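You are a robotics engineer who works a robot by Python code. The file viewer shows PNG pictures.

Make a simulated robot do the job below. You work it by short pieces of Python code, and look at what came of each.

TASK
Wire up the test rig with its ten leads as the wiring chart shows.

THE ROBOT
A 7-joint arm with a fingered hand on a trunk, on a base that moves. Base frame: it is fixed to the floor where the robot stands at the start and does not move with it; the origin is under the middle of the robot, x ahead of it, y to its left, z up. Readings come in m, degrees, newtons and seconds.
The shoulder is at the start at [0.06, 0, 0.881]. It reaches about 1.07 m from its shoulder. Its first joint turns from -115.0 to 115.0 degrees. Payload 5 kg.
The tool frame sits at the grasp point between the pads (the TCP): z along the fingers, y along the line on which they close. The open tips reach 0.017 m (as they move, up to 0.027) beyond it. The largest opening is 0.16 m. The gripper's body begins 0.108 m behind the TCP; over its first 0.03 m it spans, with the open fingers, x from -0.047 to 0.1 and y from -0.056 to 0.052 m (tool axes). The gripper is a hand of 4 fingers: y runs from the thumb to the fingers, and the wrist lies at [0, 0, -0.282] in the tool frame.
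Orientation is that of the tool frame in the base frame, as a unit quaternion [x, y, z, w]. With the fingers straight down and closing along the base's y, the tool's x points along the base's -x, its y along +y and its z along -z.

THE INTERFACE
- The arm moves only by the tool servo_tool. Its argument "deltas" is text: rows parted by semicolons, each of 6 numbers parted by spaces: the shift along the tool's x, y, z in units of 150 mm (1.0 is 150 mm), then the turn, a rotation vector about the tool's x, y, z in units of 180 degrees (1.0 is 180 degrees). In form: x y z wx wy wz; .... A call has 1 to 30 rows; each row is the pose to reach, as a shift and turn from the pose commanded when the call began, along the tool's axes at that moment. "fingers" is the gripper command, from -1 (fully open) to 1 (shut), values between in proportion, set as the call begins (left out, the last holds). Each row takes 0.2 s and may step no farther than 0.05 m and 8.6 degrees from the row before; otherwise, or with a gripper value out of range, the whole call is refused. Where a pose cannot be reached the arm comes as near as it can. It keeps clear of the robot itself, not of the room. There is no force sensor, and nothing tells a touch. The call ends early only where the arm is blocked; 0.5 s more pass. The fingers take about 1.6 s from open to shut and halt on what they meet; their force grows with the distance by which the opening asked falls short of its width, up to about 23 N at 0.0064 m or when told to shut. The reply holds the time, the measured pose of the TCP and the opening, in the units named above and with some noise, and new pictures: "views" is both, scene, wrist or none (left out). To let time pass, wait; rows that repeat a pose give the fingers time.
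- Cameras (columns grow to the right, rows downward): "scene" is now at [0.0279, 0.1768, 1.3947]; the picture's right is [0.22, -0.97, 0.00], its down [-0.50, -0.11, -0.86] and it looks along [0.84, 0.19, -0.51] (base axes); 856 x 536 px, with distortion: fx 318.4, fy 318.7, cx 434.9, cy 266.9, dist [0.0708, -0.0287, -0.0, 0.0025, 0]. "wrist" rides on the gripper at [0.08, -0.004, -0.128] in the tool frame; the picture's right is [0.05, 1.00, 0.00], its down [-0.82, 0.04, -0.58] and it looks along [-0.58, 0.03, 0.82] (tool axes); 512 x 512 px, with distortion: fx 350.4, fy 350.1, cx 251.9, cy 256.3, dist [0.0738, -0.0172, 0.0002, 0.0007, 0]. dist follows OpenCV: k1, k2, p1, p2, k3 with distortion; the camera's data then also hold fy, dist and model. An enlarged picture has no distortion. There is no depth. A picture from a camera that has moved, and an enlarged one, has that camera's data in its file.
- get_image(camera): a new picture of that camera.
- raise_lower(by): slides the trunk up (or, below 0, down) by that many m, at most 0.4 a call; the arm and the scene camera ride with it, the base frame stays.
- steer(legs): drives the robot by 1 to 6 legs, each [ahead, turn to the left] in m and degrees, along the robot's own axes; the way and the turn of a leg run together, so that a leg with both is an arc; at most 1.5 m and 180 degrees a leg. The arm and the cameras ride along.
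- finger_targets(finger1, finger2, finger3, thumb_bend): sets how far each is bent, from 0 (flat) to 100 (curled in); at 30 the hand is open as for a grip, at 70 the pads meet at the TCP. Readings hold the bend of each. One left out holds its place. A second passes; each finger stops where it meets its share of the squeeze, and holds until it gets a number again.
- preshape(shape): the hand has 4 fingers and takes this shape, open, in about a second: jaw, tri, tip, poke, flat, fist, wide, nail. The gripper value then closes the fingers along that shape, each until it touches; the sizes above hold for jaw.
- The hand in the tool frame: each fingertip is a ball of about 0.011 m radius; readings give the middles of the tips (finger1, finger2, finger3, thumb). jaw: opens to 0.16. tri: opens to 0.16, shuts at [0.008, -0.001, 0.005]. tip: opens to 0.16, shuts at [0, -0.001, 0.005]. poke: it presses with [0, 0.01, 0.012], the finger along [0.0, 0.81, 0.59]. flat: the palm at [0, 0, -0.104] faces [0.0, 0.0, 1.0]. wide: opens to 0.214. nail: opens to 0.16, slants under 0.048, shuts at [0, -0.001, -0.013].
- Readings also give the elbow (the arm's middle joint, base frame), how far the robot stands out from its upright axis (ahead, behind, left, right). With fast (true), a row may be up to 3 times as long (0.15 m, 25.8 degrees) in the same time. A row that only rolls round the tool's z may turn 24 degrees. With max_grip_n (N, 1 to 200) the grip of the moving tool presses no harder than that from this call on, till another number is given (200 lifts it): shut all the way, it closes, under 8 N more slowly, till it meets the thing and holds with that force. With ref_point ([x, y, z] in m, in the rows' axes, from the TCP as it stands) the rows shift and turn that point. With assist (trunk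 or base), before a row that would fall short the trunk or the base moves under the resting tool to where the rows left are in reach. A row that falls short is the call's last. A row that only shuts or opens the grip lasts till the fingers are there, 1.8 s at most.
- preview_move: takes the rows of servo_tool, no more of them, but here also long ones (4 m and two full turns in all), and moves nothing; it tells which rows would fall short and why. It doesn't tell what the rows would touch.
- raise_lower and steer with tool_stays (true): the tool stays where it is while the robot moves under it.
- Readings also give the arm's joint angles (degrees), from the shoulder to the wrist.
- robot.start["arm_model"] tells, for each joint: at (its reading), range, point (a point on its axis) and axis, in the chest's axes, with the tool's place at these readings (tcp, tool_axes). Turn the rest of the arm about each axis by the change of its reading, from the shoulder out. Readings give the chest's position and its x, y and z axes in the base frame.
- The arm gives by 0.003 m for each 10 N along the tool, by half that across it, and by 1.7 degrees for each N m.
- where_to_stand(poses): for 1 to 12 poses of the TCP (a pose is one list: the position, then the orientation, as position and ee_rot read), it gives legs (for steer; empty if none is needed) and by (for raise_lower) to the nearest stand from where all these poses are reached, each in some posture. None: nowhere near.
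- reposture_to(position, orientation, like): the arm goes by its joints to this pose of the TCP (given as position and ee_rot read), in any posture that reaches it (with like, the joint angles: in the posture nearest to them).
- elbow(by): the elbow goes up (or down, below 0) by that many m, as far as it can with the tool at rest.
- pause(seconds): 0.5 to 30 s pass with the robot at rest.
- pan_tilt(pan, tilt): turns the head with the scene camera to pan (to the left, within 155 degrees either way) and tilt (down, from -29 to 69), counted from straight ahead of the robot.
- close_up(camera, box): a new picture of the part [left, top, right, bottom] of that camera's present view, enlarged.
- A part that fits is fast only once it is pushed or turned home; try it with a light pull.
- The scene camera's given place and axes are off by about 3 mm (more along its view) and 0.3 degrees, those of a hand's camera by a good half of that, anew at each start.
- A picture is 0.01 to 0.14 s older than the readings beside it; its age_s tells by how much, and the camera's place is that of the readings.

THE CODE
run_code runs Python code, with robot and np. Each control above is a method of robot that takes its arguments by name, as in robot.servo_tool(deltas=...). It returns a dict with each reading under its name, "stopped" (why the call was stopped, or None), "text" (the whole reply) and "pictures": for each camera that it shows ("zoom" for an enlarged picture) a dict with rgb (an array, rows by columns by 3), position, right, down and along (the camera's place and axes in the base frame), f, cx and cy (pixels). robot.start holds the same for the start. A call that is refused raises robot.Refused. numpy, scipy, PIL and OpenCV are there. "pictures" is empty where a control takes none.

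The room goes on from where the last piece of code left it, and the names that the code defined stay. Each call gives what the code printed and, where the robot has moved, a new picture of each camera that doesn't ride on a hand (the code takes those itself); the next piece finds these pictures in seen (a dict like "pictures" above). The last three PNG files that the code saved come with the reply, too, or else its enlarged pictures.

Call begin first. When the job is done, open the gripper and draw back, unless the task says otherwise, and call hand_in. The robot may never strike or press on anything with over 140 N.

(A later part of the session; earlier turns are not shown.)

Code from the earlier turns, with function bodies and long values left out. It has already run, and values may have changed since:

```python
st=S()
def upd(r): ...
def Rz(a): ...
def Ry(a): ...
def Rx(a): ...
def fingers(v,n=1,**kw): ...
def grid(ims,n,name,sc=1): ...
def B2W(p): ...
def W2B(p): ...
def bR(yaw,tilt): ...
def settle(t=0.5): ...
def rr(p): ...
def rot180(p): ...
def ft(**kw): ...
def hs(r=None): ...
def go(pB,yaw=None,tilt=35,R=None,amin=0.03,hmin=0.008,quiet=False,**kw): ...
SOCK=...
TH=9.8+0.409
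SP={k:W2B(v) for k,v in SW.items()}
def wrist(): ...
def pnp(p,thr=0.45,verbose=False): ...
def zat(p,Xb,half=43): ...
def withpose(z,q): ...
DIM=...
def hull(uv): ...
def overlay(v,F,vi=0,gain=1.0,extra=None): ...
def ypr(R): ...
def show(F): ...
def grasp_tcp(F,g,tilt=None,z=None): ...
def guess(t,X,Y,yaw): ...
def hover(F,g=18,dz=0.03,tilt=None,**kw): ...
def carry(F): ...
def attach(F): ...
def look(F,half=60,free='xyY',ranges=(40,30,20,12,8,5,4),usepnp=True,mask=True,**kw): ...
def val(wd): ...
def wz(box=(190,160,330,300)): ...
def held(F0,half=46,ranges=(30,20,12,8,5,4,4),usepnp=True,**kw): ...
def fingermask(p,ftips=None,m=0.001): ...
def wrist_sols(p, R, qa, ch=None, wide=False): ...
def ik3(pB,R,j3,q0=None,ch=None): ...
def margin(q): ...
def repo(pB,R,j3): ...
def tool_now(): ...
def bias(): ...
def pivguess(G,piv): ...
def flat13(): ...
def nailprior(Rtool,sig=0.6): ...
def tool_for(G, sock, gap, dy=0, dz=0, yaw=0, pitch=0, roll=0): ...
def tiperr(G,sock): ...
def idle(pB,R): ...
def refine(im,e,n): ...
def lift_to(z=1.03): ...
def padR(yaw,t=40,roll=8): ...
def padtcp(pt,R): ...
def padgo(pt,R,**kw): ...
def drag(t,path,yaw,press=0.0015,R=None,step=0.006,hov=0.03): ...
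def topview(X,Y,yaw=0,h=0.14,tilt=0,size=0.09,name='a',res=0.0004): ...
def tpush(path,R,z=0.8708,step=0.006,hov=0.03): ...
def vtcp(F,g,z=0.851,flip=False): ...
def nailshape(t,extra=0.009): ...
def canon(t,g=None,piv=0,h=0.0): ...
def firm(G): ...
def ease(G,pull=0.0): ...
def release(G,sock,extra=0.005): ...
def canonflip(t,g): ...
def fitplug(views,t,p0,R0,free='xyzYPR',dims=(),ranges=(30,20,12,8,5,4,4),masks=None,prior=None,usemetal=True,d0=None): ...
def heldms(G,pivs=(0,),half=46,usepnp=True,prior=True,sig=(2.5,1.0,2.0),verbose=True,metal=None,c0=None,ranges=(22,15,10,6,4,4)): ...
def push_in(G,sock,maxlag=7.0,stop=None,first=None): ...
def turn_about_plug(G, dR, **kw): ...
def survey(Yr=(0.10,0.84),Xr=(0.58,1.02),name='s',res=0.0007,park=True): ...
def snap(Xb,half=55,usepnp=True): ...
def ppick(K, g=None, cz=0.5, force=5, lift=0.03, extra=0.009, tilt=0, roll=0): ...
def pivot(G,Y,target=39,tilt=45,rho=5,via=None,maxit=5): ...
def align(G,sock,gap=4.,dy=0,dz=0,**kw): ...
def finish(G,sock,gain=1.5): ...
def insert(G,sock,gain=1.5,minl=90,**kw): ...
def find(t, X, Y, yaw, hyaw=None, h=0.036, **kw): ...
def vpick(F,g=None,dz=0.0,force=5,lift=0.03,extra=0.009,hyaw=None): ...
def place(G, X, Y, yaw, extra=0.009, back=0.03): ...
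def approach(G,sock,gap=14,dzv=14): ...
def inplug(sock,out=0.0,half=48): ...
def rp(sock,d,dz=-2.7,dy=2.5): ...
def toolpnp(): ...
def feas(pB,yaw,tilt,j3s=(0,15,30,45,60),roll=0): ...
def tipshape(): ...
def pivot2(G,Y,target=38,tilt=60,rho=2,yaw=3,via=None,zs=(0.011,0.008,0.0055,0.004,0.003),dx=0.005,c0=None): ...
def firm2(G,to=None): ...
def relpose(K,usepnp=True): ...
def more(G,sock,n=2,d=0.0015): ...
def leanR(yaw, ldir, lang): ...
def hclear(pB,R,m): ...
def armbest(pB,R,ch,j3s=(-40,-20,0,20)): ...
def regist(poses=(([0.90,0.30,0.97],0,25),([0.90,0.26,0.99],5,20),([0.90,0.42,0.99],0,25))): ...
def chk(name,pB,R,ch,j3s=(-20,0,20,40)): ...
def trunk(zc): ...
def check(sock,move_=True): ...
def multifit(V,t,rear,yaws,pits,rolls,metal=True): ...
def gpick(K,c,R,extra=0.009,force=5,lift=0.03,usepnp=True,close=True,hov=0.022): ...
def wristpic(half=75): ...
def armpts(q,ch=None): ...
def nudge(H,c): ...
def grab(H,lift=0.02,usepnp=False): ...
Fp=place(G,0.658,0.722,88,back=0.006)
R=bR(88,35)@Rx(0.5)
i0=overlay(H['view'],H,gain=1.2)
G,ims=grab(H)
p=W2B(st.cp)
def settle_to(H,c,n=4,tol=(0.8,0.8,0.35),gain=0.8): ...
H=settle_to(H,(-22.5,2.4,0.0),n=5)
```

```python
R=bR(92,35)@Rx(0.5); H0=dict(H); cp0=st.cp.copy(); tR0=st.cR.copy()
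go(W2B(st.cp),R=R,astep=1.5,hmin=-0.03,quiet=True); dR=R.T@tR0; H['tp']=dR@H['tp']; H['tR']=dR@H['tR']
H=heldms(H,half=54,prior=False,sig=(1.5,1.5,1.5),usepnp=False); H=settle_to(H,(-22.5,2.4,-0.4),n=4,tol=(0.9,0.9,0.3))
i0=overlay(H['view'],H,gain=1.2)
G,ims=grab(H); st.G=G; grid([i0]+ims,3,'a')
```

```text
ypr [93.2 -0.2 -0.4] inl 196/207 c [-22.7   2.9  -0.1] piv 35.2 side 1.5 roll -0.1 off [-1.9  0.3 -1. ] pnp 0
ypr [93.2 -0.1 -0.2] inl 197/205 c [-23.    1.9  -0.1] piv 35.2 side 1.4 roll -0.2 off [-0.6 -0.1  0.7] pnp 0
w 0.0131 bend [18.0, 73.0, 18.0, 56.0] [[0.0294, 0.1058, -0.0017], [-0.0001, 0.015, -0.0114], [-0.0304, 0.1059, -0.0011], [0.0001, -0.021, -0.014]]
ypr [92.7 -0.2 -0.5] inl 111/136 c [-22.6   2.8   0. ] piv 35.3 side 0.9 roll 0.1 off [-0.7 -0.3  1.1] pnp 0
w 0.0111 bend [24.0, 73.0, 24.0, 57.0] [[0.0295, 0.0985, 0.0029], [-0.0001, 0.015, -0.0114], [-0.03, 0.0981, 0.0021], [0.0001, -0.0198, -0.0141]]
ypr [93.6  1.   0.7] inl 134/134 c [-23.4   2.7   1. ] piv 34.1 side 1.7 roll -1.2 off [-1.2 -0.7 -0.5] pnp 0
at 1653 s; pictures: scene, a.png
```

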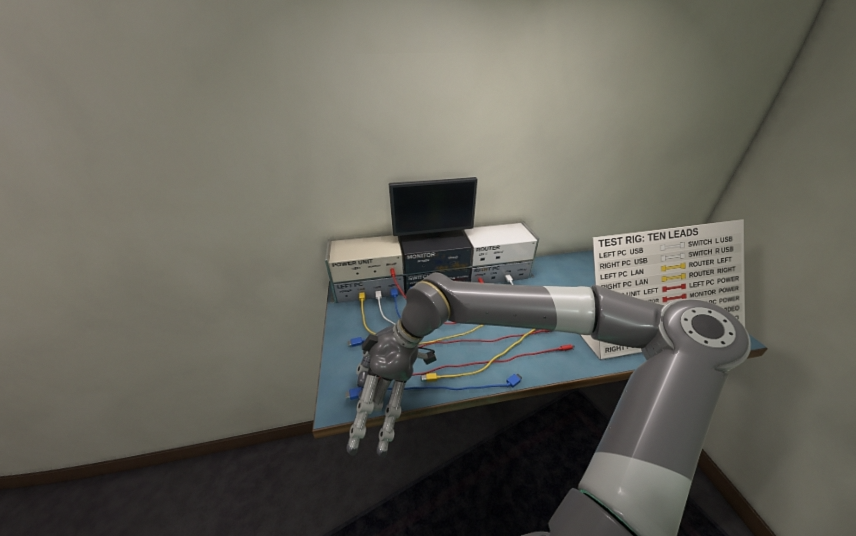

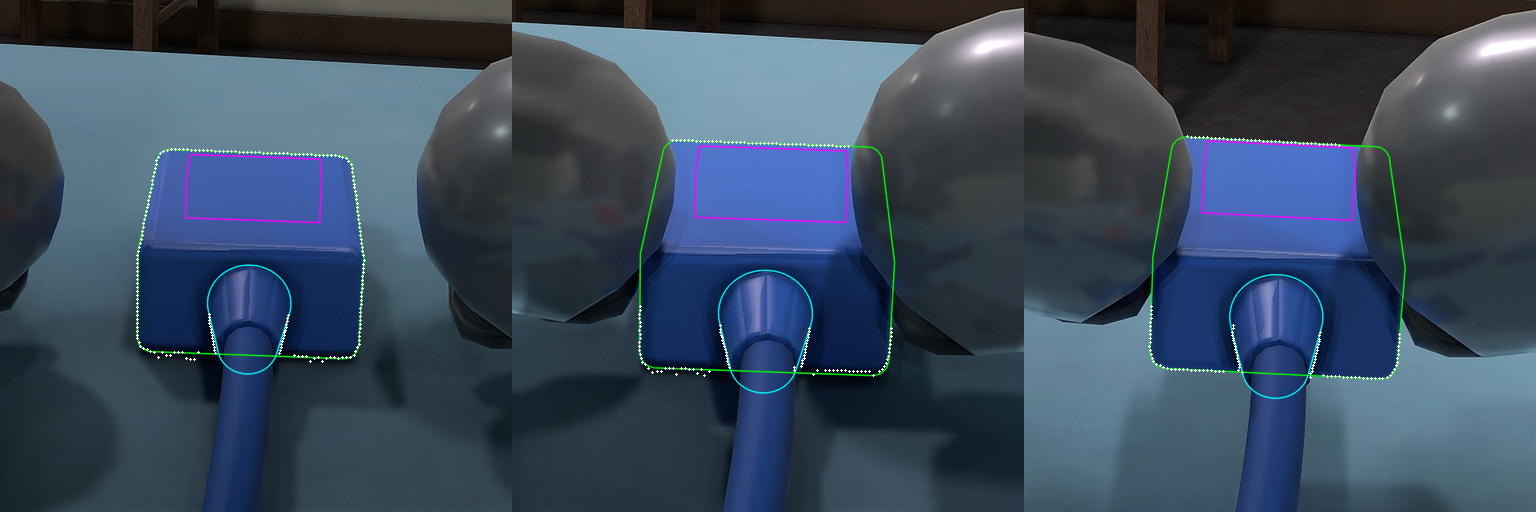

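```python
go([0.66,0.69,0.94],85,30,step=0.012,hmin=0.0,quiet=True); go([0.675,0.66,0.985],75,25,step=0.012,quiet=True)
go([0.78,0.63,0.985],50,25,step=0.012,quiet=True); upd(robot.elbow(by=0.2)); print(np.round(st.r['joint angles']))
go([0.86,0.54,0.985],25,28,step=0.012,quiet=True); go([0.915,0.41,0.965],3,33,step=0.012)
G=heldms(G,(0,-3),sig=(1,1,1)); st.G=G
sock='S_RV'; G=approach(G,sock); G=align(G,sock,dy=0.3); st.G=G
G=push_in(G,sock); st.G=G; finish(G,sock,1.3)
```

```text
[  22.    6.   28.  111.    5.   55. -160.]
at [0.9158 0.4101 0.9644] q [  22.   17.   13.  102.   -1.   34. -118.] arm ('rig', 0.18) err [ 0.8  0.1 -0.6]
ypr [3.8 2.5 0.8] inl 144/150 c [-23.4   2.7   1.3] piv 30.6 side 0.9 roll -1.2 off [ 0.6  0.1 -0.5] pnp 4
finger3 to face -6.1 mm, finger1 over bench 10.8 mm
ypr [ 0.2  0.4 -0.1] inl 150/152 c [-24.2   2.6   1.6] piv 30.6 side 0.9 roll -1.0 off [ 0.3 -0.2  0.1] pnp 4
tip [-12.812   -0.0122  -0.003 ] q [  18.   28.    8.   99.   -5.   26. -108.]
ypr [ 0.1  0.  -0.2] inl 140/151 c [-24.4   2.6   1.7] piv 30.4 side 0.8 roll -0.8 off [ 0.5 -0.4 -0.4] pnp 3
  tip [-3.57 -0.2  -0.56]
ypr [ 0.1  0.  -0.2] inl 140/151 c [-24.3   2.6   1.7] piv 30.4 side 0.8 roll -0.8 off [ 0.5 -0.5 -0.9] pnp 3
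  tip [-3.58 -0.2  -0.56]
ypr [ 0.1 -0.1 -0.2] inl 137/152 c [-24.2   2.6   1.6] piv 30.5 side 0.8 roll -0.8 off [ 0.7  0.2 -0.4] pnp 3
  tip [-3.54  0.76  0.36]
  cmd 0.5 tip [-0.7  1.4  0.8] ypr [ 0.  -0.6 -0.2] c [-22.9   2.6   0.9] piv 31.1 inl 137/149 off [ 0.8  0.6 -0.4]
  cmd 2.5 tip [0.6 1.1 0.3] ypr [ 0.1 -1.2 -0. ] c [-22.7   2.6   0.9] piv 31.7 inl 135/146 off [ 0.3  0.3 -0.6]
  cmd 4.5 tip [1.4 0.7 0.2] ypr [ 0.2 -1.1 -0.1] c [-22.7   2.6   0.9] piv 31.6 inl 139/148 off [-0.9 -0.2 -0.7]
  cmd 6.5 tip [2.4 0.4 0.2] ypr [-0.2  0.  -0.8] c [-21.9   2.7   1.2] piv 30.4 inl 138/153 off [-1.1 -0.1 -1.1]
  cmd 8.5 tip [2.5 0.6 0.2] ypr [-0.2  0.1 -1. ] c [-20.5   2.7   1.7] piv 30.5 inl 146/159 off [-1.6  0.  -0.7]
slip
w 0.1343 bend [0.0, 72.0, 0.0, 57.0] [[0.0298, 0.1261, -0.0159], [0.0, 0.0153, -0.0101], [-0.0295, 0.1263, -0.0165], [0.0002, -0.02, -0.0136]]
at 1682 s; pictures: scene, a.png
```

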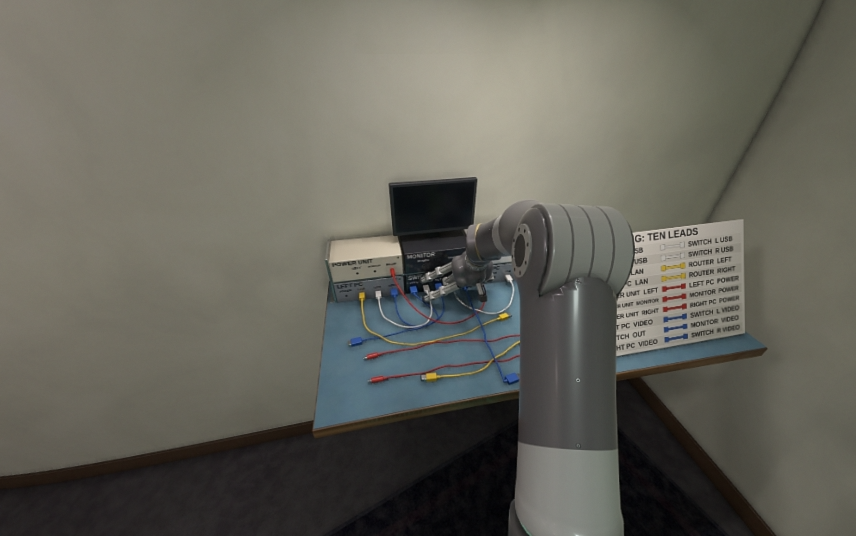

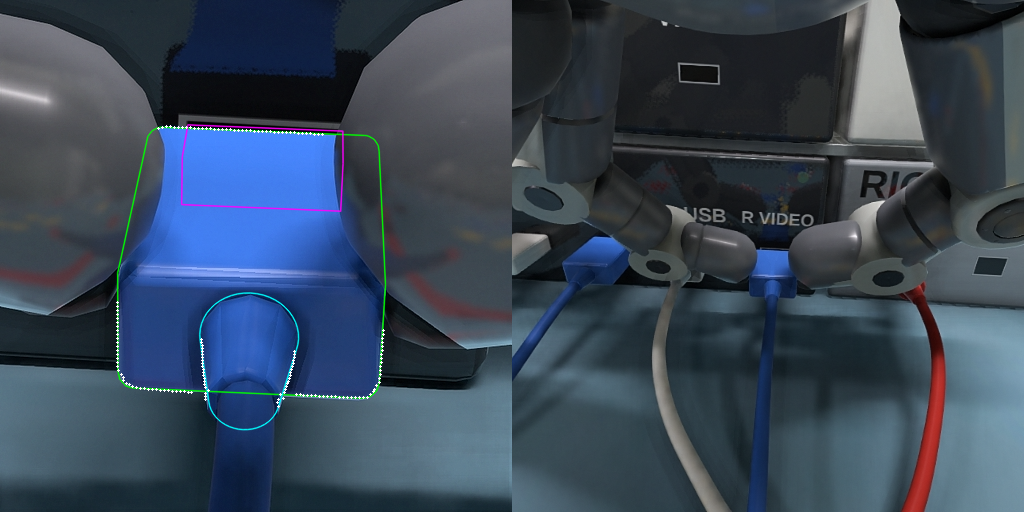

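```python
go(W2B(st.cp)+[-0.002,0,0],step=0.002,hmin=-0.03,quiet=True)
print(len(st.log),type(st.log[0]))
last=None
for r in st.log:
    if not isinstance(r,dict): print(r); break
    w_=r.get('gripper_width'); 
    if r.get('shape')=='nail' and r.get('fingertips') is not None:
        f_=np.array(r['fingertips']); gap=f_[1,1]-f_[3,1]
        if 0.033<gap<0.0375:
            key=(round(gap,3),round(f_[2,1],2))
            if key!=last: print(r['clock'],'gap %.1f'%(gap*1000),np.round(f_[1]*1000,1),np.round(f_[3]*1000,1),r['bend'],np.round(W2B(r['position']),3))
            last=key
```

```text
Traceback (most recent call last):
  File "code180", line 2, in <module>
    print(len(st.log),type(st.log[0]))
                           ~~~~~~^^^
IndexError: list index out of range
at 1682 s; pictures: scene
```

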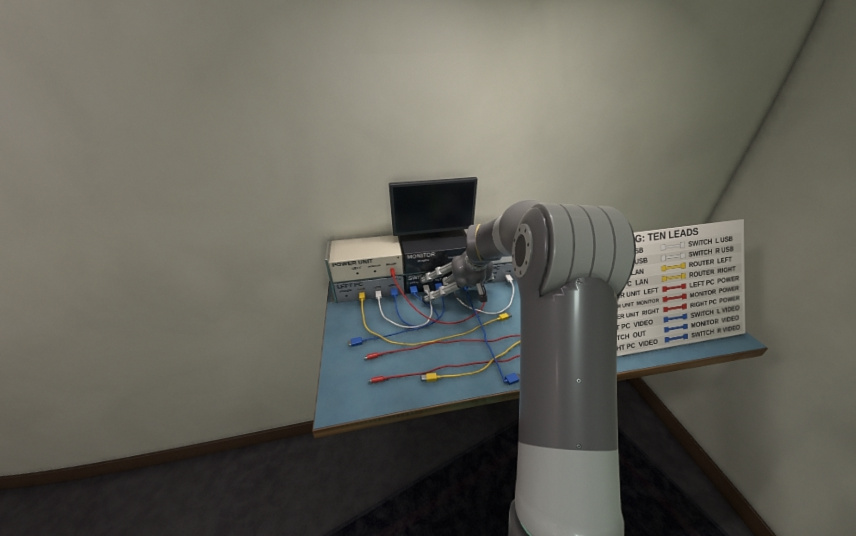

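```python
G=heldms(G,sig=(0.7,0.7,0.7),ranges=(12,8,6,4,4)); print(tiperr(G,sock)); hs()
fingers(1,10,max_grip_n=200); hs(); print(st.r['text'][:300])
G=heldms(G,sig=(0.7,0.7,0.7),ranges=(12,8,6,4,4)); print(tiperr(G,sock)); i0=overlay(G['view'],G,gain=1.3)
settle(2); hs(); flat13(); hs()
G=heldms(G,sig=(0.7,0.7,0.7),ranges=(12,8,6,4,4)); print(tiperr(G,sock))
grid([i0,overlay(G['view'],G,gain=1.3),rr(G['w'])],3,'a')
```

```text
ypr [-0.6 -0.  -1.6] inl 145/159 c [-20.3   2.7   1.6] piv 30.7 side -0.4 roll 0.7 off [ 0.1  0.2 -0.7] pnp 2
[2.0604 0.4684 0.2217]
w 0.1343 bend [0.0, 72.0, 0.0, 57.0] [[0.0298, 0.1261, -0.0159], [0.0, 0.0153, -0.0101], [-0.0295, 0.1263, -0.0165], [0.0002, -0.02, -0.0136]]
w 0.0072 bend [21.0, 72.0, 9.0, 57.0] [[0.0302, 0.102, 0.0017], [-0.0006, 0.0152, -0.0096], [-0.0309, 0.1139, -0.0057], [-0.0003, -0.02, -0.0133]]
clock: 1685.0
position: [0.8795, 0.5572, 0.8786]
ee_rot: [-0.094, 0.959, 0.019, 0.266]
gripper_width: 0.0072
shape: nail
bend: [21.0, 72.0, 9.0, 57.0]
fingertips: [[0.0302, 0.102, 0.0017], [-0.0006, 0.0152, -0.0096], [-0.0309, 0.1139, -0.0057], [-0.0003, -0.02, -0.0133]]
joint angles: [18.9, 30.4, 1
ypr [-0.8 -1.8 -2.5] inl 150/157 c [-20.9   3.    2.6] piv 32.8 side -1.7 roll 1.8 off [-1.5  1.3  1.2] pnp 2
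[0.852  1.1043 0.2818]
w 0.0072 bend [21.0, 72.0, 9.0, 57.0] [[0.0302, 0.102, 0.0017], [-0.0006, 0.0152, -0.0096], [-0.0309, 0.1139, -0.0057], [-0.0003, -0.02, -0.0133]]
w 0.1344 bend [0.0, 72.0, 1.0, 58.0] [[0.0293, 0.1256, -0.0152], [-0.0006, 0.0152, -0.0096], [-0.0296, 0.124, -0.0147], [-0.0003, -0.02, -0.0133]]
ypr [-0.6  0.4 -1.1] inl 152/165 c [-20.9   2.8   2.5] piv 30.2 side -0.3 roll 0.1 off [-0.8 -0.2  0.1] pnp 2
[1.711  0.0196 0.3049]
at 1690 s; pictures: scene, a.png
```

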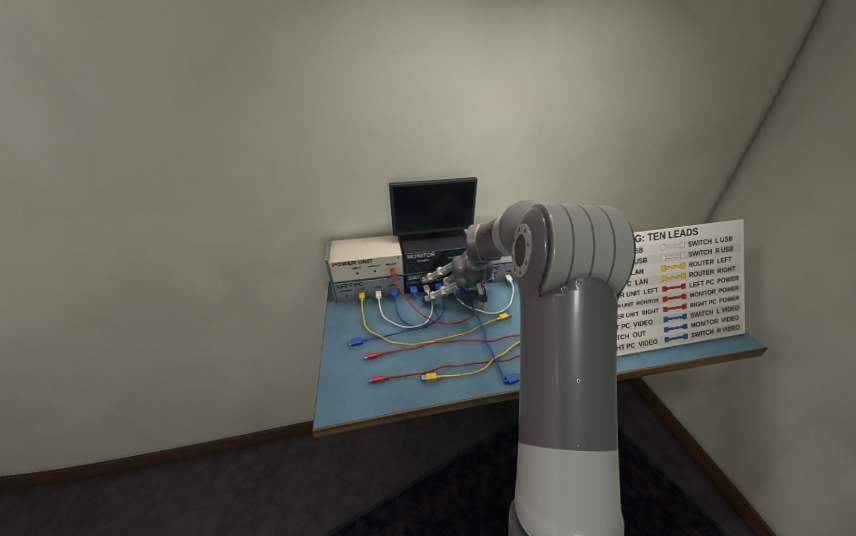

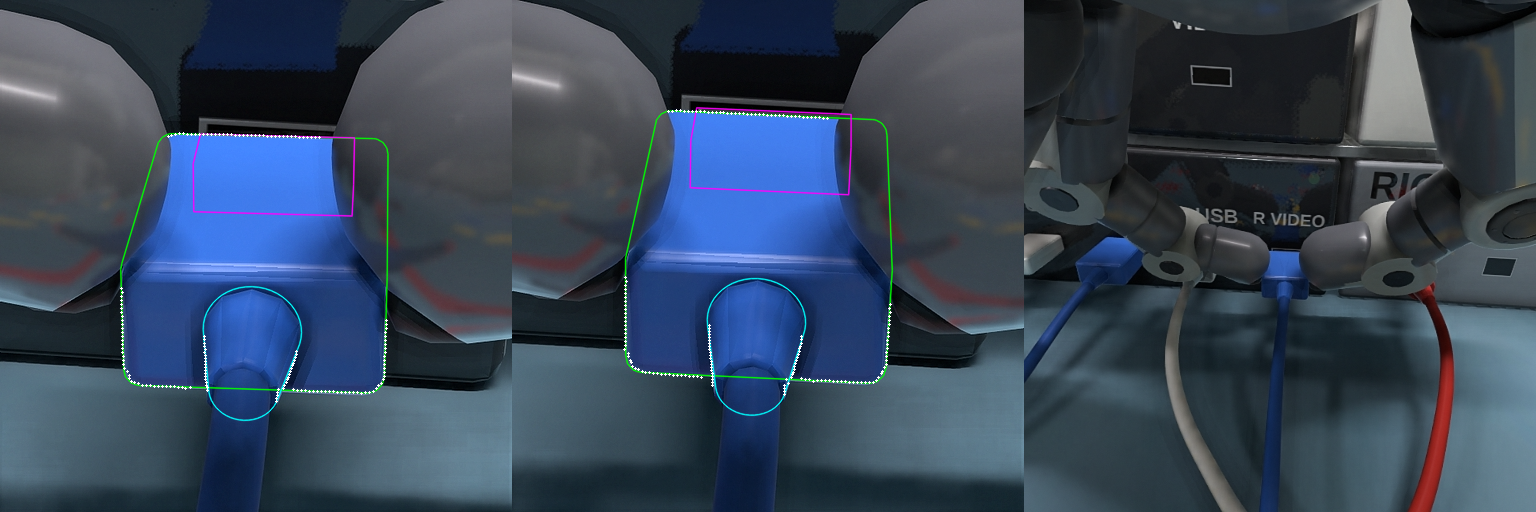

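```python
def rock(G,sock,seq,adv=0.5,lagmax=2.0):
    pv=B2W(SP[sock]); p0=st.cp.copy(); R0=st.cR.copy(); c0=G['c'].copy(); s=0.0; off0=G['off'][0]
    for yw,pt in seq:
        dR=Rz(TH)@Rz(yw)@Ry(-pt)@Rz(-TH); p=pv+dR@(p0-pv)+B2W([s/1000,0,0])
        go(W2B(p),R=dR@R0,step=0.002,astep=1.5,hmin=-0.03,quiet=True)
        G=heldms(G,verbose=False,c0=c0,sig=(0.7,0.7,0.7),ranges=(12,8,6,4,4)); lag=off0-G['off'][0]
        print('  yw %.1f pt %.1f s %.1f tip'%(yw,pt,s),np.round(tiperr(G,sock),1),'ypr',ypr(G['R']),'c',np.round(G['c'],1),'piv %.1f'%G['piv'],'off',np.round(G['off'],1))
        if np.abs(G['c']-c0).max()>1.8: print('slip'); break
        if lag<lagmax: s+=adv
    return G
go(W2B(st.cp)+[0.0012,0,0],step=0.001,hmin=-0.03,quiet=True); G['off'][0]=0.3
G=rock(G,sock,[(2.5,0),(-1,0),(3,0),(-1,0),(3,0),(0,0),(0,2),(0,-2),(0,0)]); st.G=G
grid([overlay(G['view'],G,gain=1.3),rr(G['w'])],2,'a')
```

```text
yw 2.5 pt 0.0 s 0.0 tip [2.2 0.2 0.3] ypr [ 1.2  0.3 -0.9] c [-20.9   2.8   2.5] piv 30.2 off [-1.5  0.2  0.2]
  yw -1.0 pt 0.0 s 0.5 tip [2.1 0.3 0.3] ypr [-0.5  0.6 -0.8] c [-21.    2.8   2.6] piv 30.3 off [-2.3 -0.4  0.1]
  yw 3.0 pt 0.0 s 0.5 tip [2.8 0.3 0.2] ypr [ 2.2 -0.3 -0.3] c [-20.9   2.8   2.5] piv 30.8 off [-1.4 -0.   0.4]
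  yw -1.0 pt 0.0 s 1.0 tip [2.8 0.4 0.3] ypr [0.5 1.2 0.2] c [-20.8   2.8   2.4] piv 29.6 off [-2.  -0.9 -0.4]
  yw 3.0 pt 0.0 s 1.0 tip [3.2 0.4 0.2] ypr [2.6 0.4 0.2] c [-20.8   2.8   2.4] piv 30.0 off [-1.4 -0.2 -0. ]
  yw 0.0 pt 0.0 s 1.5 tip [3.2 0.3 0.2] ypr [ 0.5 -0.1 -0. ] c [-20.9   2.9   2.5] piv 30.8 off [-2.1 -0.4  0.3]
  yw 0.0 pt 2.0 s 1.5 tip [3.2 0.4 0.2] ypr [ 0.1  1.5 -0.1] c [-20.9   2.9   2.5] piv 31.4 off [-2.  -0.1  0.4]
  yw 0.0 pt -2.0 s 1.5 tip [3.4 0.5 0.2] ypr [ 1.1 -1.2  0.2] c [-20.9   2.9   2.5] piv 30.3 off [-1.9 -0.6 -0. ]
  yw 0.0 pt 0.0 s 1.5 tip [3.4 0.5 0.3] ypr [0.6 0.6 0.3] c [-20.9   2.9   2.5] piv 30.0 off [-1.8 -0.3 -0. ]
at 1703 s; pictures: scene, a.png
```

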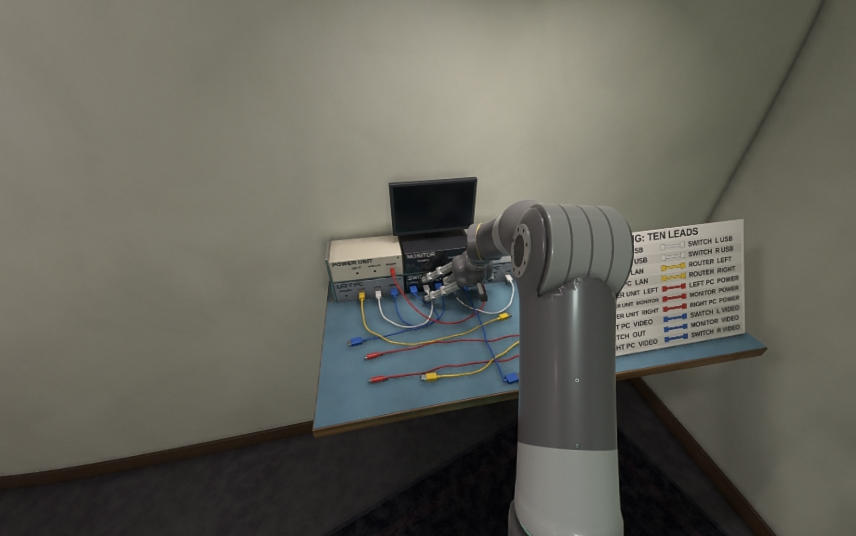

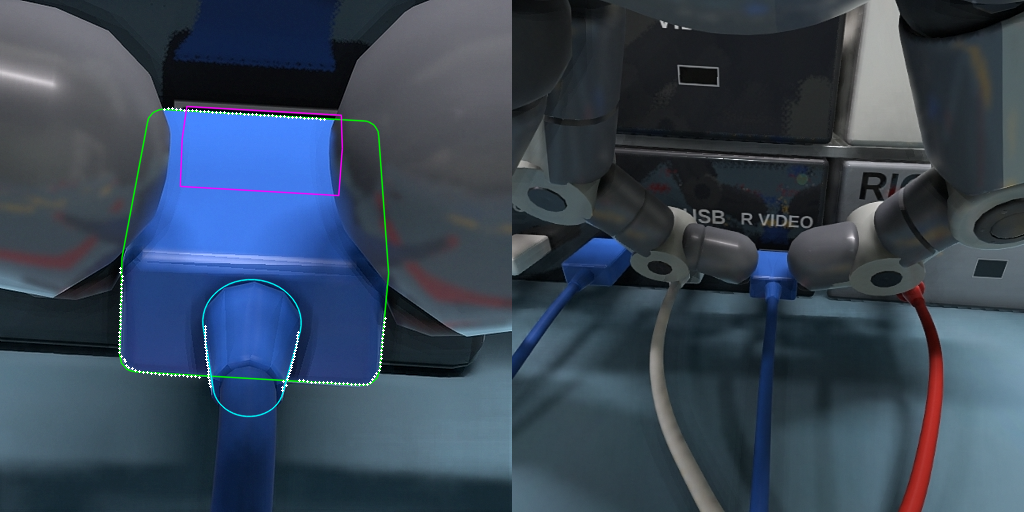

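```python
G['off'][0]=0.3
G=rock(G,sock,[(3,0),(-0.5,0)]*7+[(1.5,0)],adv=0.6,lagmax=2.9); st.G=G
grid([overlay(G['view'],G,gain=1.3),rr(G['w'])],2,'a')
```

```text
yw 3.0 pt 0.0 s 0.0 tip [3.5 0.4 0.2] ypr [2.9 0.6 0.5] c [-20.8   2.9   2.4] piv 30.0 off [-1.6 -0.3 -0.2]
  yw -0.5 pt 0.0 s 0.6 tip [3.7 0.4 0.2] ypr [0.4 0.1 0.8] c [-20.8   3.    2.4] piv 30.4 off [-2.1 -0.4  0.2]
  yw 3.0 pt 0.0 s 1.2 tip [3.8 0.4 0.2] ypr [2.7 0.7 0.7] c [-20.8   2.9   2.4] piv 29.8 off [-2.4 -0.2 -0.2]
  yw -0.5 pt 0.0 s 1.8 tip [3.8 0.4 0.3] ypr [1.4 0.4 0.8] c [-20.8   3.    2.5] piv 30.6 off [-3.3 -1.   0.2]
  yw 3.0 pt 0.0 s 1.8 tip [4.2 0.4 0.3] ypr [ 2.9 -0.   1.2] c [-20.8   2.9   2.4] piv 30.5 off [-2.7 -0.3  0.3]
  yw -0.5 pt 0.0 s 1.8 tip [4.2 0.5 0.2] ypr [0.8 0.6 0.7] c [-20.8   3.    2.5] piv 30.4 off [-2.8 -0.5 -0. ]
  yw 3.0 pt 0.0 s 1.8 tip [4.2 0.4 0.3] ypr [2.9 0.4 0.8] c [-20.7   3.    2.4] piv 30.2 off [-2.6 -0.2  0.1]
  yw -0.5 pt 0.0 s 2.4 tip [4.3 0.3 0.2] ypr [1.7 1.1 0.7] c [-20.8   2.9   2.4] piv 29.6 off [-3.3 -1.3 -0.4]
  yw 3.0 pt 0.0 s 2.4 tip [4.7 0.3 0.3] ypr [3.  0.4 1. ] c [-20.7   2.9   2.4] piv 30.1 off [-2.7 -0.3  0.1]
  yw -0.5 pt 0.0 s 2.4 tip [4.5 0.5 0.3] ypr [1.2 0.6 0.9] c [-20.7   3.    2.4] piv 30.2 off [-3.1 -0.8  0. ]
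  yw 3.0 pt 0.0 s 2.4 tip [4.5 0.4 0.3] ypr [3.1 0.7 1. ] c [-20.7   3.    2.4] piv 29.7 off [-2.8 -0.3 -0.1]
  yw -0.5 pt 0.0 s 2.4 tip [4.8 0.4 0.4] ypr [2.  1.1 0.9] c [-20.7   3.    2.4] piv 30.1 off [-2.8 -1.2 -0.2]
  yw 3.0 pt 0.0 s 2.4 tip [4.7 0.4 0.3] ypr [3.3 0.1 1.2] c [-20.6   3.    2.4] piv 30.4 off [-2.6 -0.4  0.3]
  yw -0.5 pt 0.0 s 2.4 tip [4.6 0.4 0.3] ypr [1.4 1.3 0.8] c [-20.7   3.    2.4] piv 29.4 off [-3.  -0.9 -0.3]
  yw 1.5 pt 0.0 s 2.4 tip [4.8 0.3 0.4] ypr [2.  0.8 0.9] c [-20.7   3.    2.4] piv 29.9 off [-2.7 -0.4  0. ]
at 1725 s; pictures: scene, a.png
```

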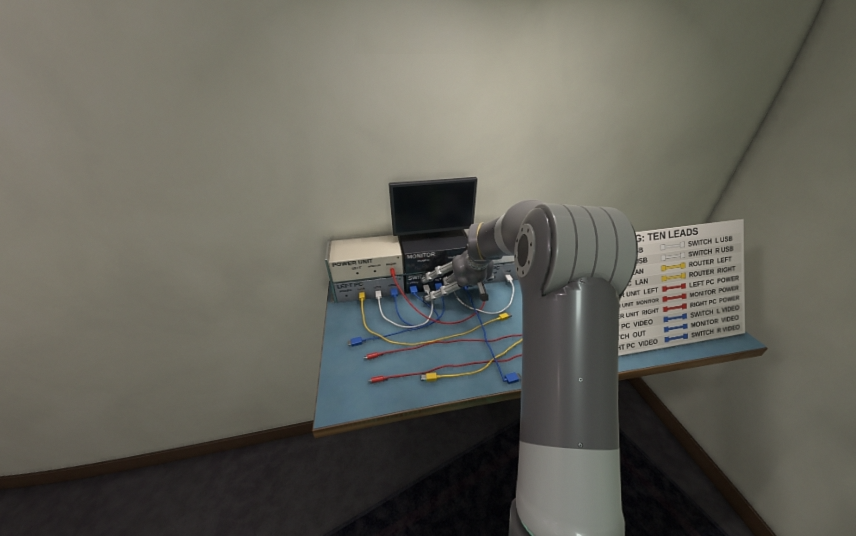

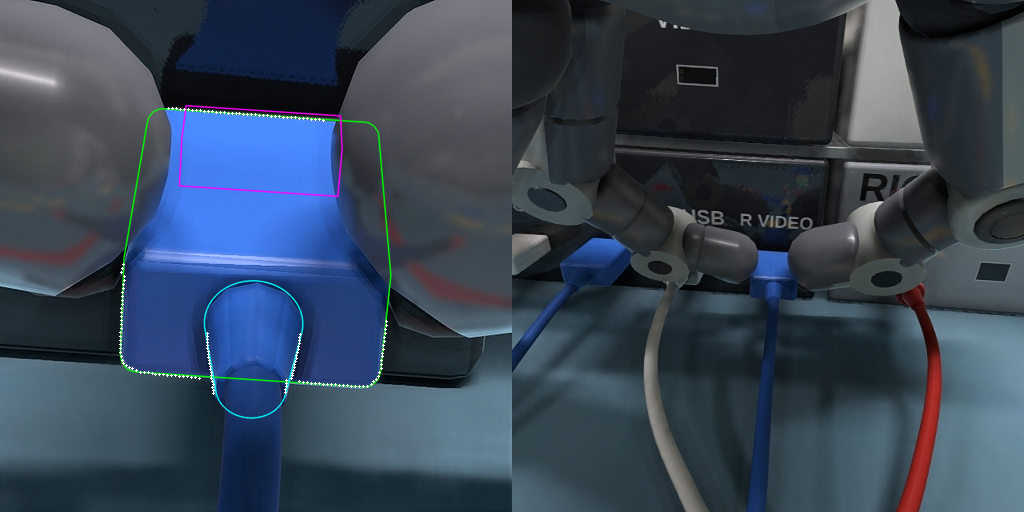

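```python
G['off'][0]=0.3
G=rock(G,sock,[(1.5,0),(-1.0,0)]*5+[(0.5,0)],adv=0.8,lagmax=5.0); st.G=G
grid([overlay(G['view'],G,gain=1.3),rr(G['w'])],2,'a')
```

```text
yw 1.5 pt 0.0 s 0.0 tip [4.9 0.4 0.3] ypr [ 3.2 -0.1  1.1] c [-20.6   3.    2.5] piv 30.8 off [-2.5 -0.4  0.4]
  yw -1.0 pt 0.0 s 0.8 tip [5.3 0.5 0.3] ypr [1.2 0.2 1. ] c [-20.6   3.    2.4] piv 30.4 off [-2.8 -0.2  0.2]
  yw 1.5 pt 0.0 s 1.6 tip [6.2 0.4 0.4] ypr [3.1 0.5 1.5] c [-20.5   3.    2.5] piv 30.0 off [-2.7 -0.4  0.2]
  yw -1.0 pt 0.0 s 2.4 tip [6.4 0.4 0.4] ypr [2.1 1.4 0.7] c [-20.6   2.9   2.4] piv 29.4 off [-3.5 -0.9 -0.3]
  yw 1.5 pt 0.0 s 3.2 tip [7.  0.4 0.4] ypr [3.1 1.6 0.2] c [-18.7   3.1   2.6] piv 29.0 off [-1.6 -0.2 -0.2]
slip
at 1732 s; pictures: scene, a.png
```

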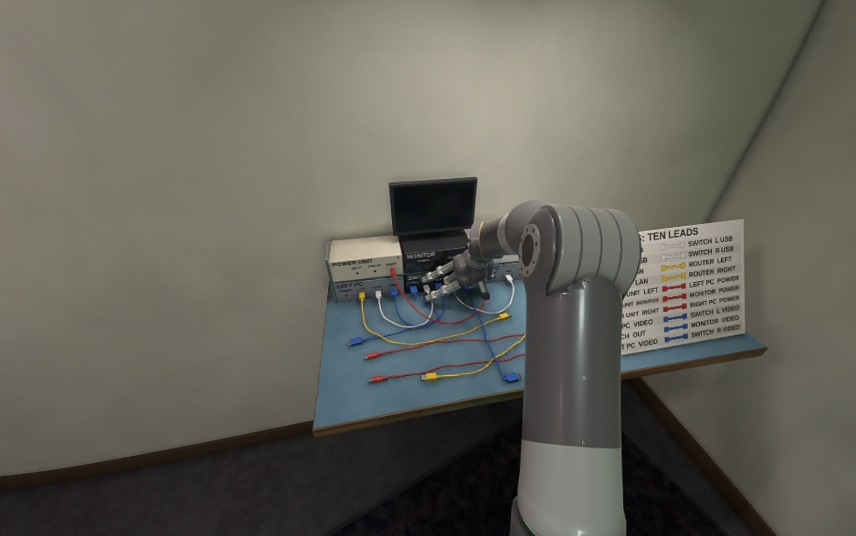

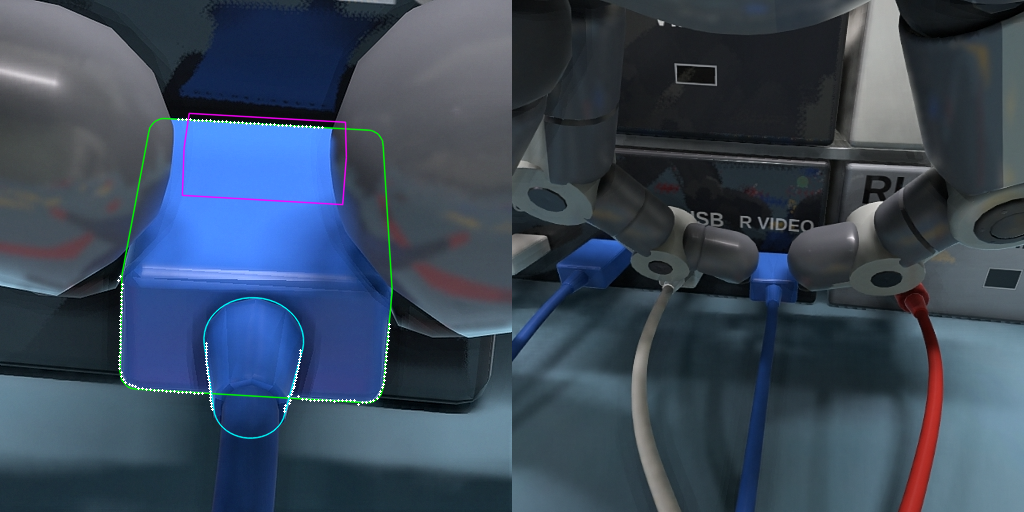

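```python
def letgo(G,extra=0.004):
    ease(G); fingers(val(DIM[G['t']]['W']/1000+extra),max_grip_n=200); flat13()
    pp=W2B(st.cp); go(pp+[-0.010,0,0.014],step=0.005,hmin=-0.03,quiet=True)
def rearpush(sock,out,tilt=33,roll=3,lagmax=7.5,dy=2.5,dz=-2.7,yaw=0):
    t=SOCK[sock][0]; L=DIM[t]['L']; Rr=bR(yaw,tilt)@Rx(roll); home=L+8.0; d=home+out+2.5
    go(rp(sock,d+1,dz=18,dy=dy),R=Rr,step=0.008,hmin=-0.03,quiet=True); fingers(val(0.012),max_grip_n=200); flat13()
    b=bias()*0.7; go(rp(sock,d,dz,dy)-b,step=0.005,hmin=-0.03,quiet=True); fingers(val(0.002),2,max_grip_n=200); hs(); ims=[]; last=None
    q,n,t0,_=toolpnp(); o0=(SP[sock][0]-t0[0])*1000-d
    while True:
        d-=2; go(rp(sock,d,dz,dy)-b,step=0.002,hmin=-0.03,quiet=True); q,n,t_,_=toolpnp(); a=(SP[sock][0]-t_[0])*1000; lag=a-d-o0
        print('  cmd %.1f tool'%d,np.round((t_-SP[sock])*1000,1),'lag %.1f'%lag,n)
        ims.append(np.clip(rot180(withpose(zat(q,SP[sock]-[0.005,0,0],43),q))['rgb']*1.5,0,255).astype(np.uint8))
        if lag>lagmax or d<home-12: break
    go(rp(sock,a+1,dz,dy)-b,step=0.003,hmin=-0.03,quiet=True); fingers(val(0.016),2,max_grip_n=200)
    go(rp(sock,a+5,dz=20),step=0.006,hmin=-0.03,quiet=True); return ims
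letgo(G); go([0.935,SP[sock][1],0.93],0,20,step=0.012,hmin=-0.03,quiet=True)
K=inplug(sock,2.5,52); i0=overlay(K['view'],K,gain=1.4); out=-(W2B(K['p'])-SP[sock])[0]*1000+0.6
if K['inl']>120 and out<5.5:
    ims=rearpush(sock,out,roll=0); K=check(sock); grid([i0,ims[-1],overlay(K['view'],K,gain=1.4)],3,'a')
else: grid([i0,rr(K['w'])],2,'a')
```

```text
V front [0.9921 0.3875 0.8744] yaw,pitchup,roll [ 3.2  1.7 -0.3] med 0.25 inl 200/200
S_RV front vs face mm [-1.2 -0.  -0.4]
w 0.0 bend [2.0, 75.0, 3.0, 84.0] [[0.0302, 0.1244, -0.0149], [0.0006, 0.0072, -0.0116], [-0.029, 0.123, -0.0145], [0.0002, -0.0124, -0.0127]]
  cmd 37.3 tool [-37.8   2.8  -3.5] lag 1.6 1
  cmd 35.3 tool [-37.9   2.2  -3.6] lag 3.7 1
  cmd 33.3 tool [-36.6   2.7  -3.9] lag 4.4 1
  cmd 31.3 tool [-35.2   2.7  -4.2] lag 5.1 1
  cmd 29.3 tool [-34.7   2.   -3.8] lag 6.5 1
  cmd 27.3 tool [-33.5   1.7  -3.7] lag 7.3 1
  cmd 25.3 tool [-27.7   0.6  -2.3] lag 3.5 2
  cmd 23.3 tool [-26.3   1.2  -2.3] lag 4.1 2
  cmd 21.3 tool [-24.8   4.   -1.2] lag 4.6 2
V front [0.9935 0.388  0.8742] yaw,pitchup,roll [-0.4  3.9 -0.5] med 0.21 inl 195/196
S_RV front vs face mm [ 0.1  0.4 -0.7]
at 1761 s; pictures: scene, a.png
```

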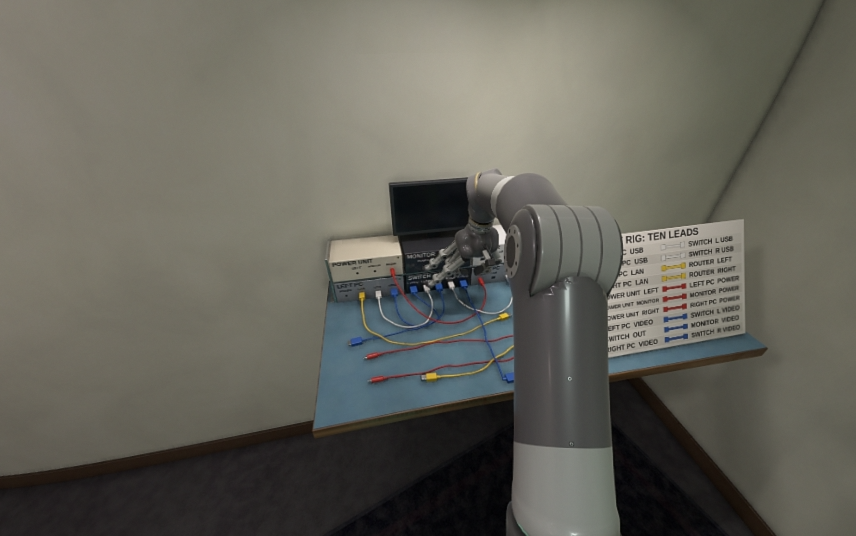

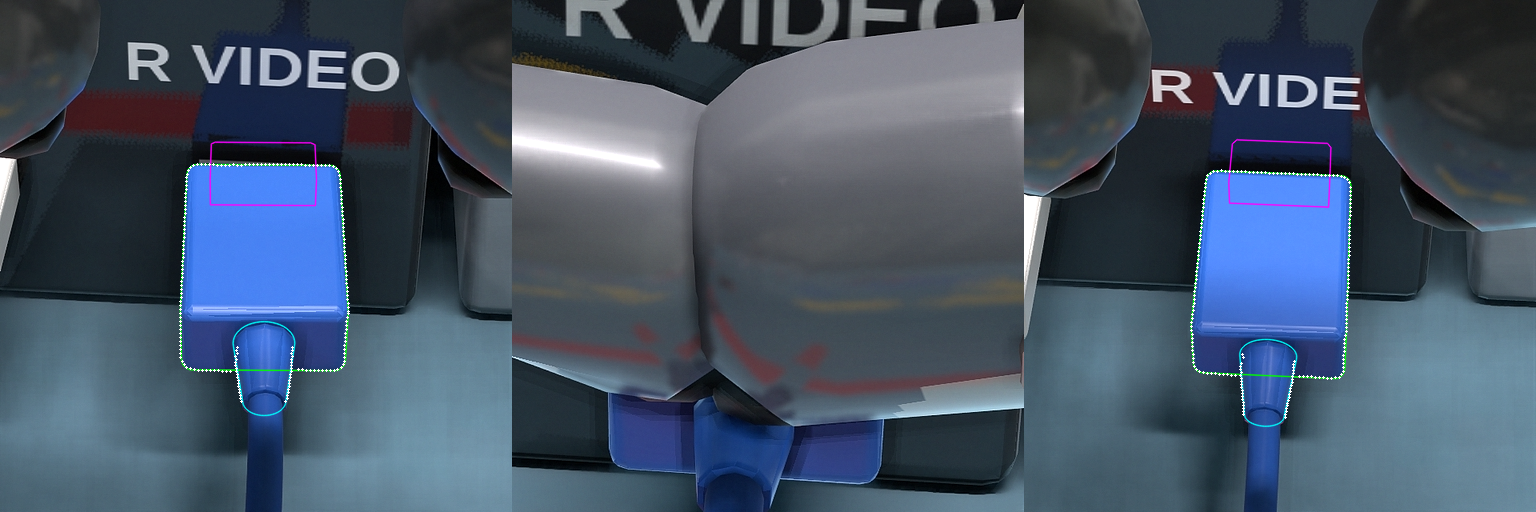

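```python
def reseat(sock,K,tilt=37,g=22.5,cz=0.3,push=4.0):
    t=K['t']; R=bR(1,tilt); p=W2B(K['p']+K['R']@np.array([-g,2.3,cz])/1000)
    fingers(val(DIM[t]['W']/1000+0.005),max_grip_n=200); flat13()
    go(p+[-0.012,0,0.022],R=R,step=0.01,hmin=-0.03,quiet=True); q,n,t_,_=toolpnp(); e=t_-(p+[-0.012,0,0.022])
    go(p+[-0.002,0,0.006]-e*0.7,step=0.005,hmin=-0.03,quiet=True); go(p-e*0.7,step=0.003,hmin=-0.03,quiet=True)
    H=attach(K); H['piv']=tilt; H=heldms(H,half=52,prior=False,sig=(1.5,1.5,1.5)); i0=overlay(H['view'],H,gain=1.3)
    ft(); fingers(val(DIM[t]['W']/1000-0.012),3,max_grip_n=200); flat13(); hs()
    G=heldms(H,sig=(1,1,1),ranges=(12,8,6,4,4)); a=Rz(-TH)@G['R'][:,0]; pit=np.degrees(np.arcsin(a[2])); yw=np.degrees(np.arctan2(a[1],a[0]))
    pv=B2W(SP[sock]); dR=Rz(TH)@Rz(-yw*0.5)@Ry(pit*1.15)@Rz(-TH)
    go(W2B(pv+dR@(st.cp-pv))+[push/1000,0,0],R=dR@st.cR,step=0.001,astep=1,hmin=-0.03,quiet=True)
    G=heldms(G,sig=(1,1,1),ranges=(12,8,6,4,4)); print('tip',np.round(tiperr(G,sock),1)); return G,i0
K0=K
try:
    ft0=ft
    def ft(**kw): return ft0(**kw) if kw else None
    G,i0=reseat(sock,K); st.G=G
finally: ft=ft0
grid([i0,overlay(G['view'],G,gain=1.3),rr(G['w'])],3,'a')
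```

```text
ypr [-0.5  4.4 -0.1] inl 198/200 c [-21.4   2.7  -0.3] piv 32.4 side -1.5 roll 0.4 off [ 1.   0.7 -0.6] pnp 2
w 0.1302 bend [3.0, 73.0, 0.0, 57.0] [[0.0304, 0.1207, -0.0121], [0.0004, 0.0151, -0.0116], [-0.0298, 0.1267, -0.0179], [-0.0003, -0.0209, -0.0142]]
ypr [-0.5  6.4 -0. ] inl 160/163 c [-21.7   2.7   0.2] piv 30.4 side -1.5 roll 0.3 off [ 0.6  0.6 -1. ] pnp 2
ypr [1.7 2.3 0.2] inl 176/182 c [-19.4   2.4   0.5] piv 27.4 side -0.3 roll 0.1 off [-1.2 -0.6 -1.6] pnp 2
tip [8.1 0.2 0.5]
at 1781 s; pictures: scene, a.png
```

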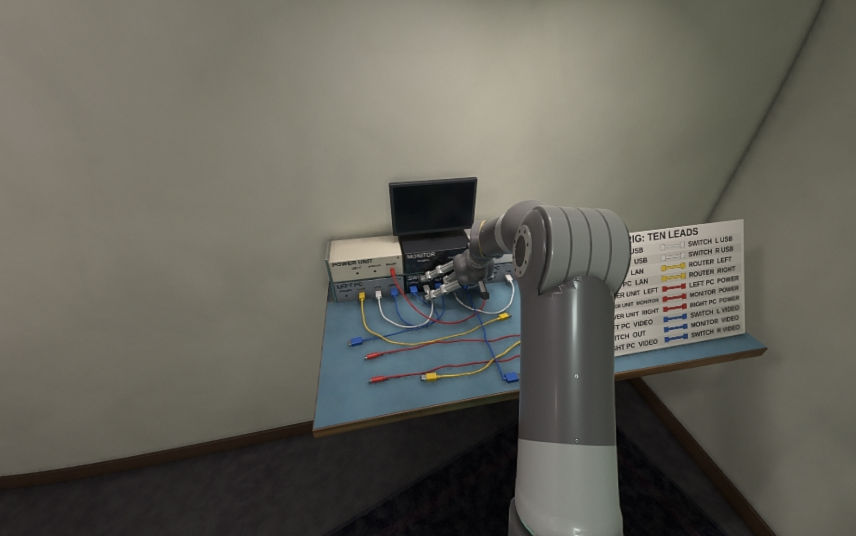

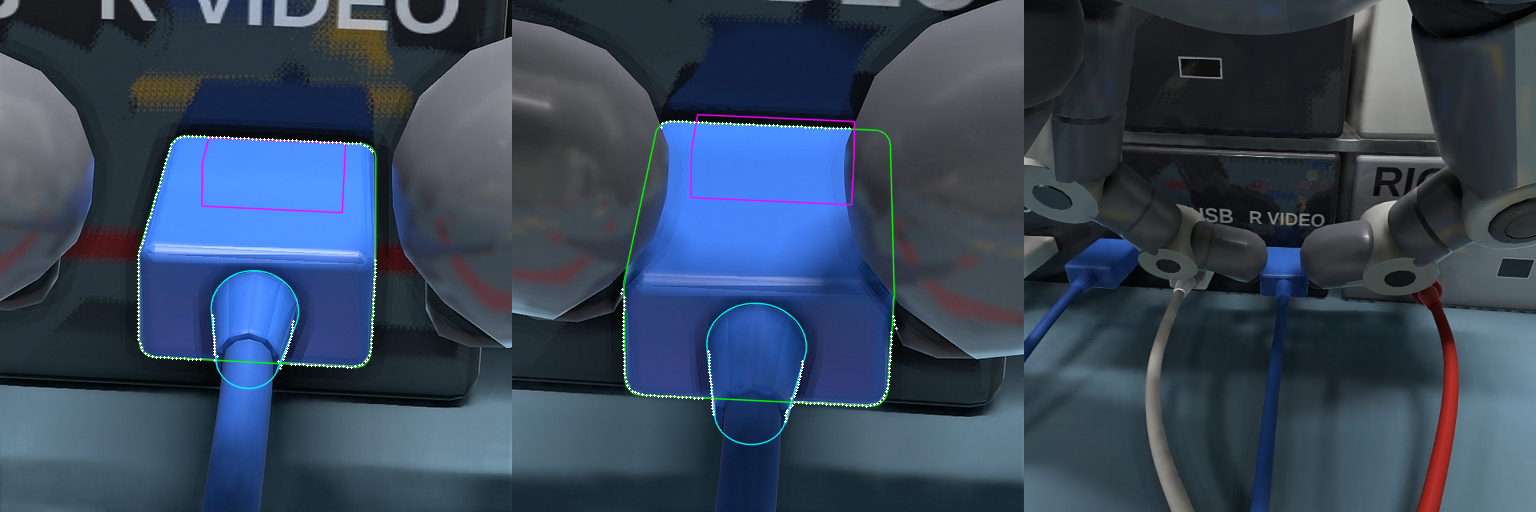

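```python
go(W2B(st.cp)+[0,0,0.0013],step=0.001,hmin=-0.03,quiet=True); G=heldms(G,sig=(1,1,1),ranges=(12,8,6,4,4)); print(tiperr(G,sock))
release(G,sock)
def check2(sock,poses=None):
    t=SOCK[sock][0]; Y=SP[sock][1]; z=SP[sock][2]; Xc=SP[sock]-[0.013,0,0]; V=[]
    fingers(val(0.04),max_grip_n=200)
    for pB,yw,tl in poses or (([0.935,Y,z+0.06],0,5),([0.925,Y-0.035,z+0.06],20,15)):
        go(pB,yw,tl,quiet=True,hmin=0.001); V.append(snap(Xc,50))
    K=fitplug(V,t,B2W(SP[sock]),Rz(TH),free='xyzYP' if t=='P' else 'xyzYPR',ranges=(15,10,6,4,4),masks=[v['mask'] for v in V],usemetal=False); show(K); print(sock,np.round((W2B(K['p'])-SP[sock])*1000,1))
    return K,[overlay(v,K,i,1.4) for i,v in enumerate(V)]
K,ims=check2(sock); grid(ims,2,'a')
```

```text
ypr [1.8 1.2 0.3] inl 178/183 c [-19.3   2.4   0.6] piv 28.4 side -0.2 roll -0.2 off [-0.9 -0.6 -2.4] pnp 2
[8.2775 0.1954 0.3952]
after light pull [8.2 0.2 0.4] [ 0.8 -0.5 -2.2]
w 0.0218 bend [0.0, 70.0, 0.0, 54.0] [[0.0298, 0.1269, -0.017], [-0.0001, 0.0216, -0.0122], [-0.03, 0.1308, -0.0207], [0.0007, -0.0249, -0.0138]]
V front [0.9933 0.388  0.8747] yaw,pitchup,roll [-0.1  0.6  0.3] med 0.29 inl 392/405
S_RV [ 0.   0.5 -0.2]
at 1792 s; pictures: scene, a.png
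```

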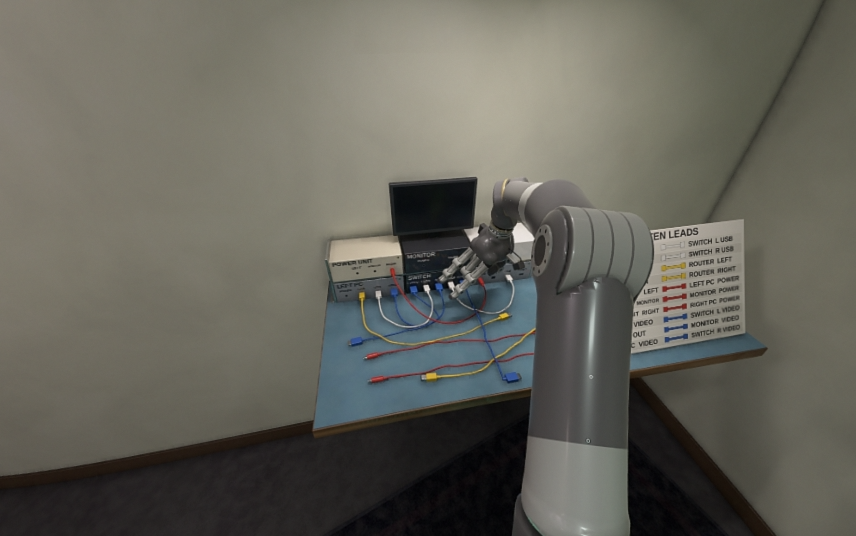

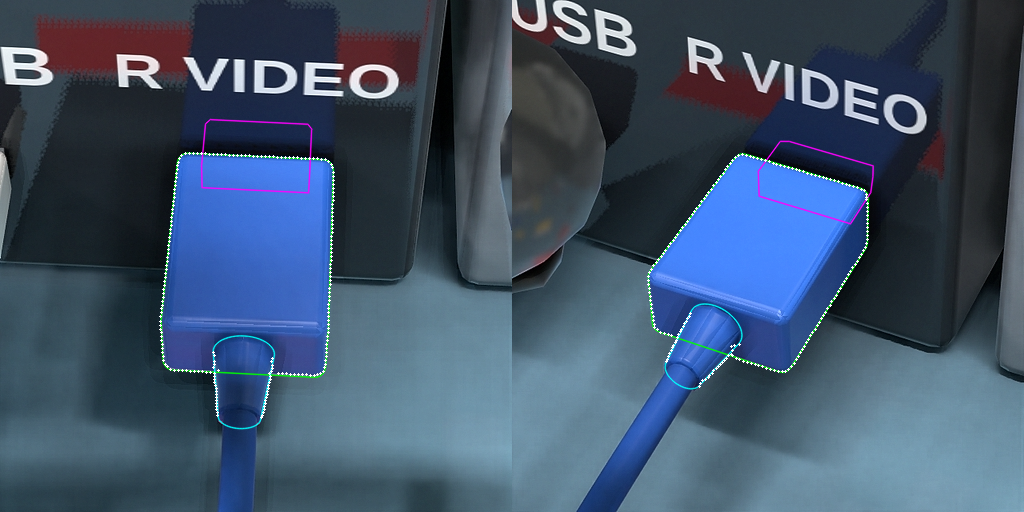

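```python
K2,ims2=check2('S_O')
go([0.935,0.428,0.94],0,3,quiet=True,hmin=0.001); settle(); w=wrist(); q=pnp(w)[0]; out=[]
for k in('S_O','S_RV'):
    z=rot180(withpose(zat(q,SP[k]-[0.013,0,0],45),q)); K_=fitplug([z],'V',B2W(SP[k]),Rz(TH),free='xyzYPR',ranges=(15,10,6,4),masks=[fingermask(z)],usemetal=False,prior=lambda p,R,k=k:(W2B(p+R[:,0]*0.004)-SP[k])[2:]*1000/0.1)
    print(k,np.round((W2B(K_['p'])-SP[k])*1000,2),ypr(K_['R']),K_['inl']); out.append(np.clip(z['rgb']*1.8,0,255).astype(np.uint8))
grid(ims2[:1]+out,3,'a')
```

```text
V front [0.9927 0.468  0.8746] yaw,pitchup,roll [-0.7  3.1  0.3] med 0.31 inl 411/412
S_O [-0.7  0.2 -0.2]
S_O [-0.5   0.3  -0.28] [-0.8  3.9 -0.1] 157
S_RV [ 0.22  0.48 -0.16] [-0.2  1.8 -1. ] 146
at 1798 s; pictures: scene, a.png
```

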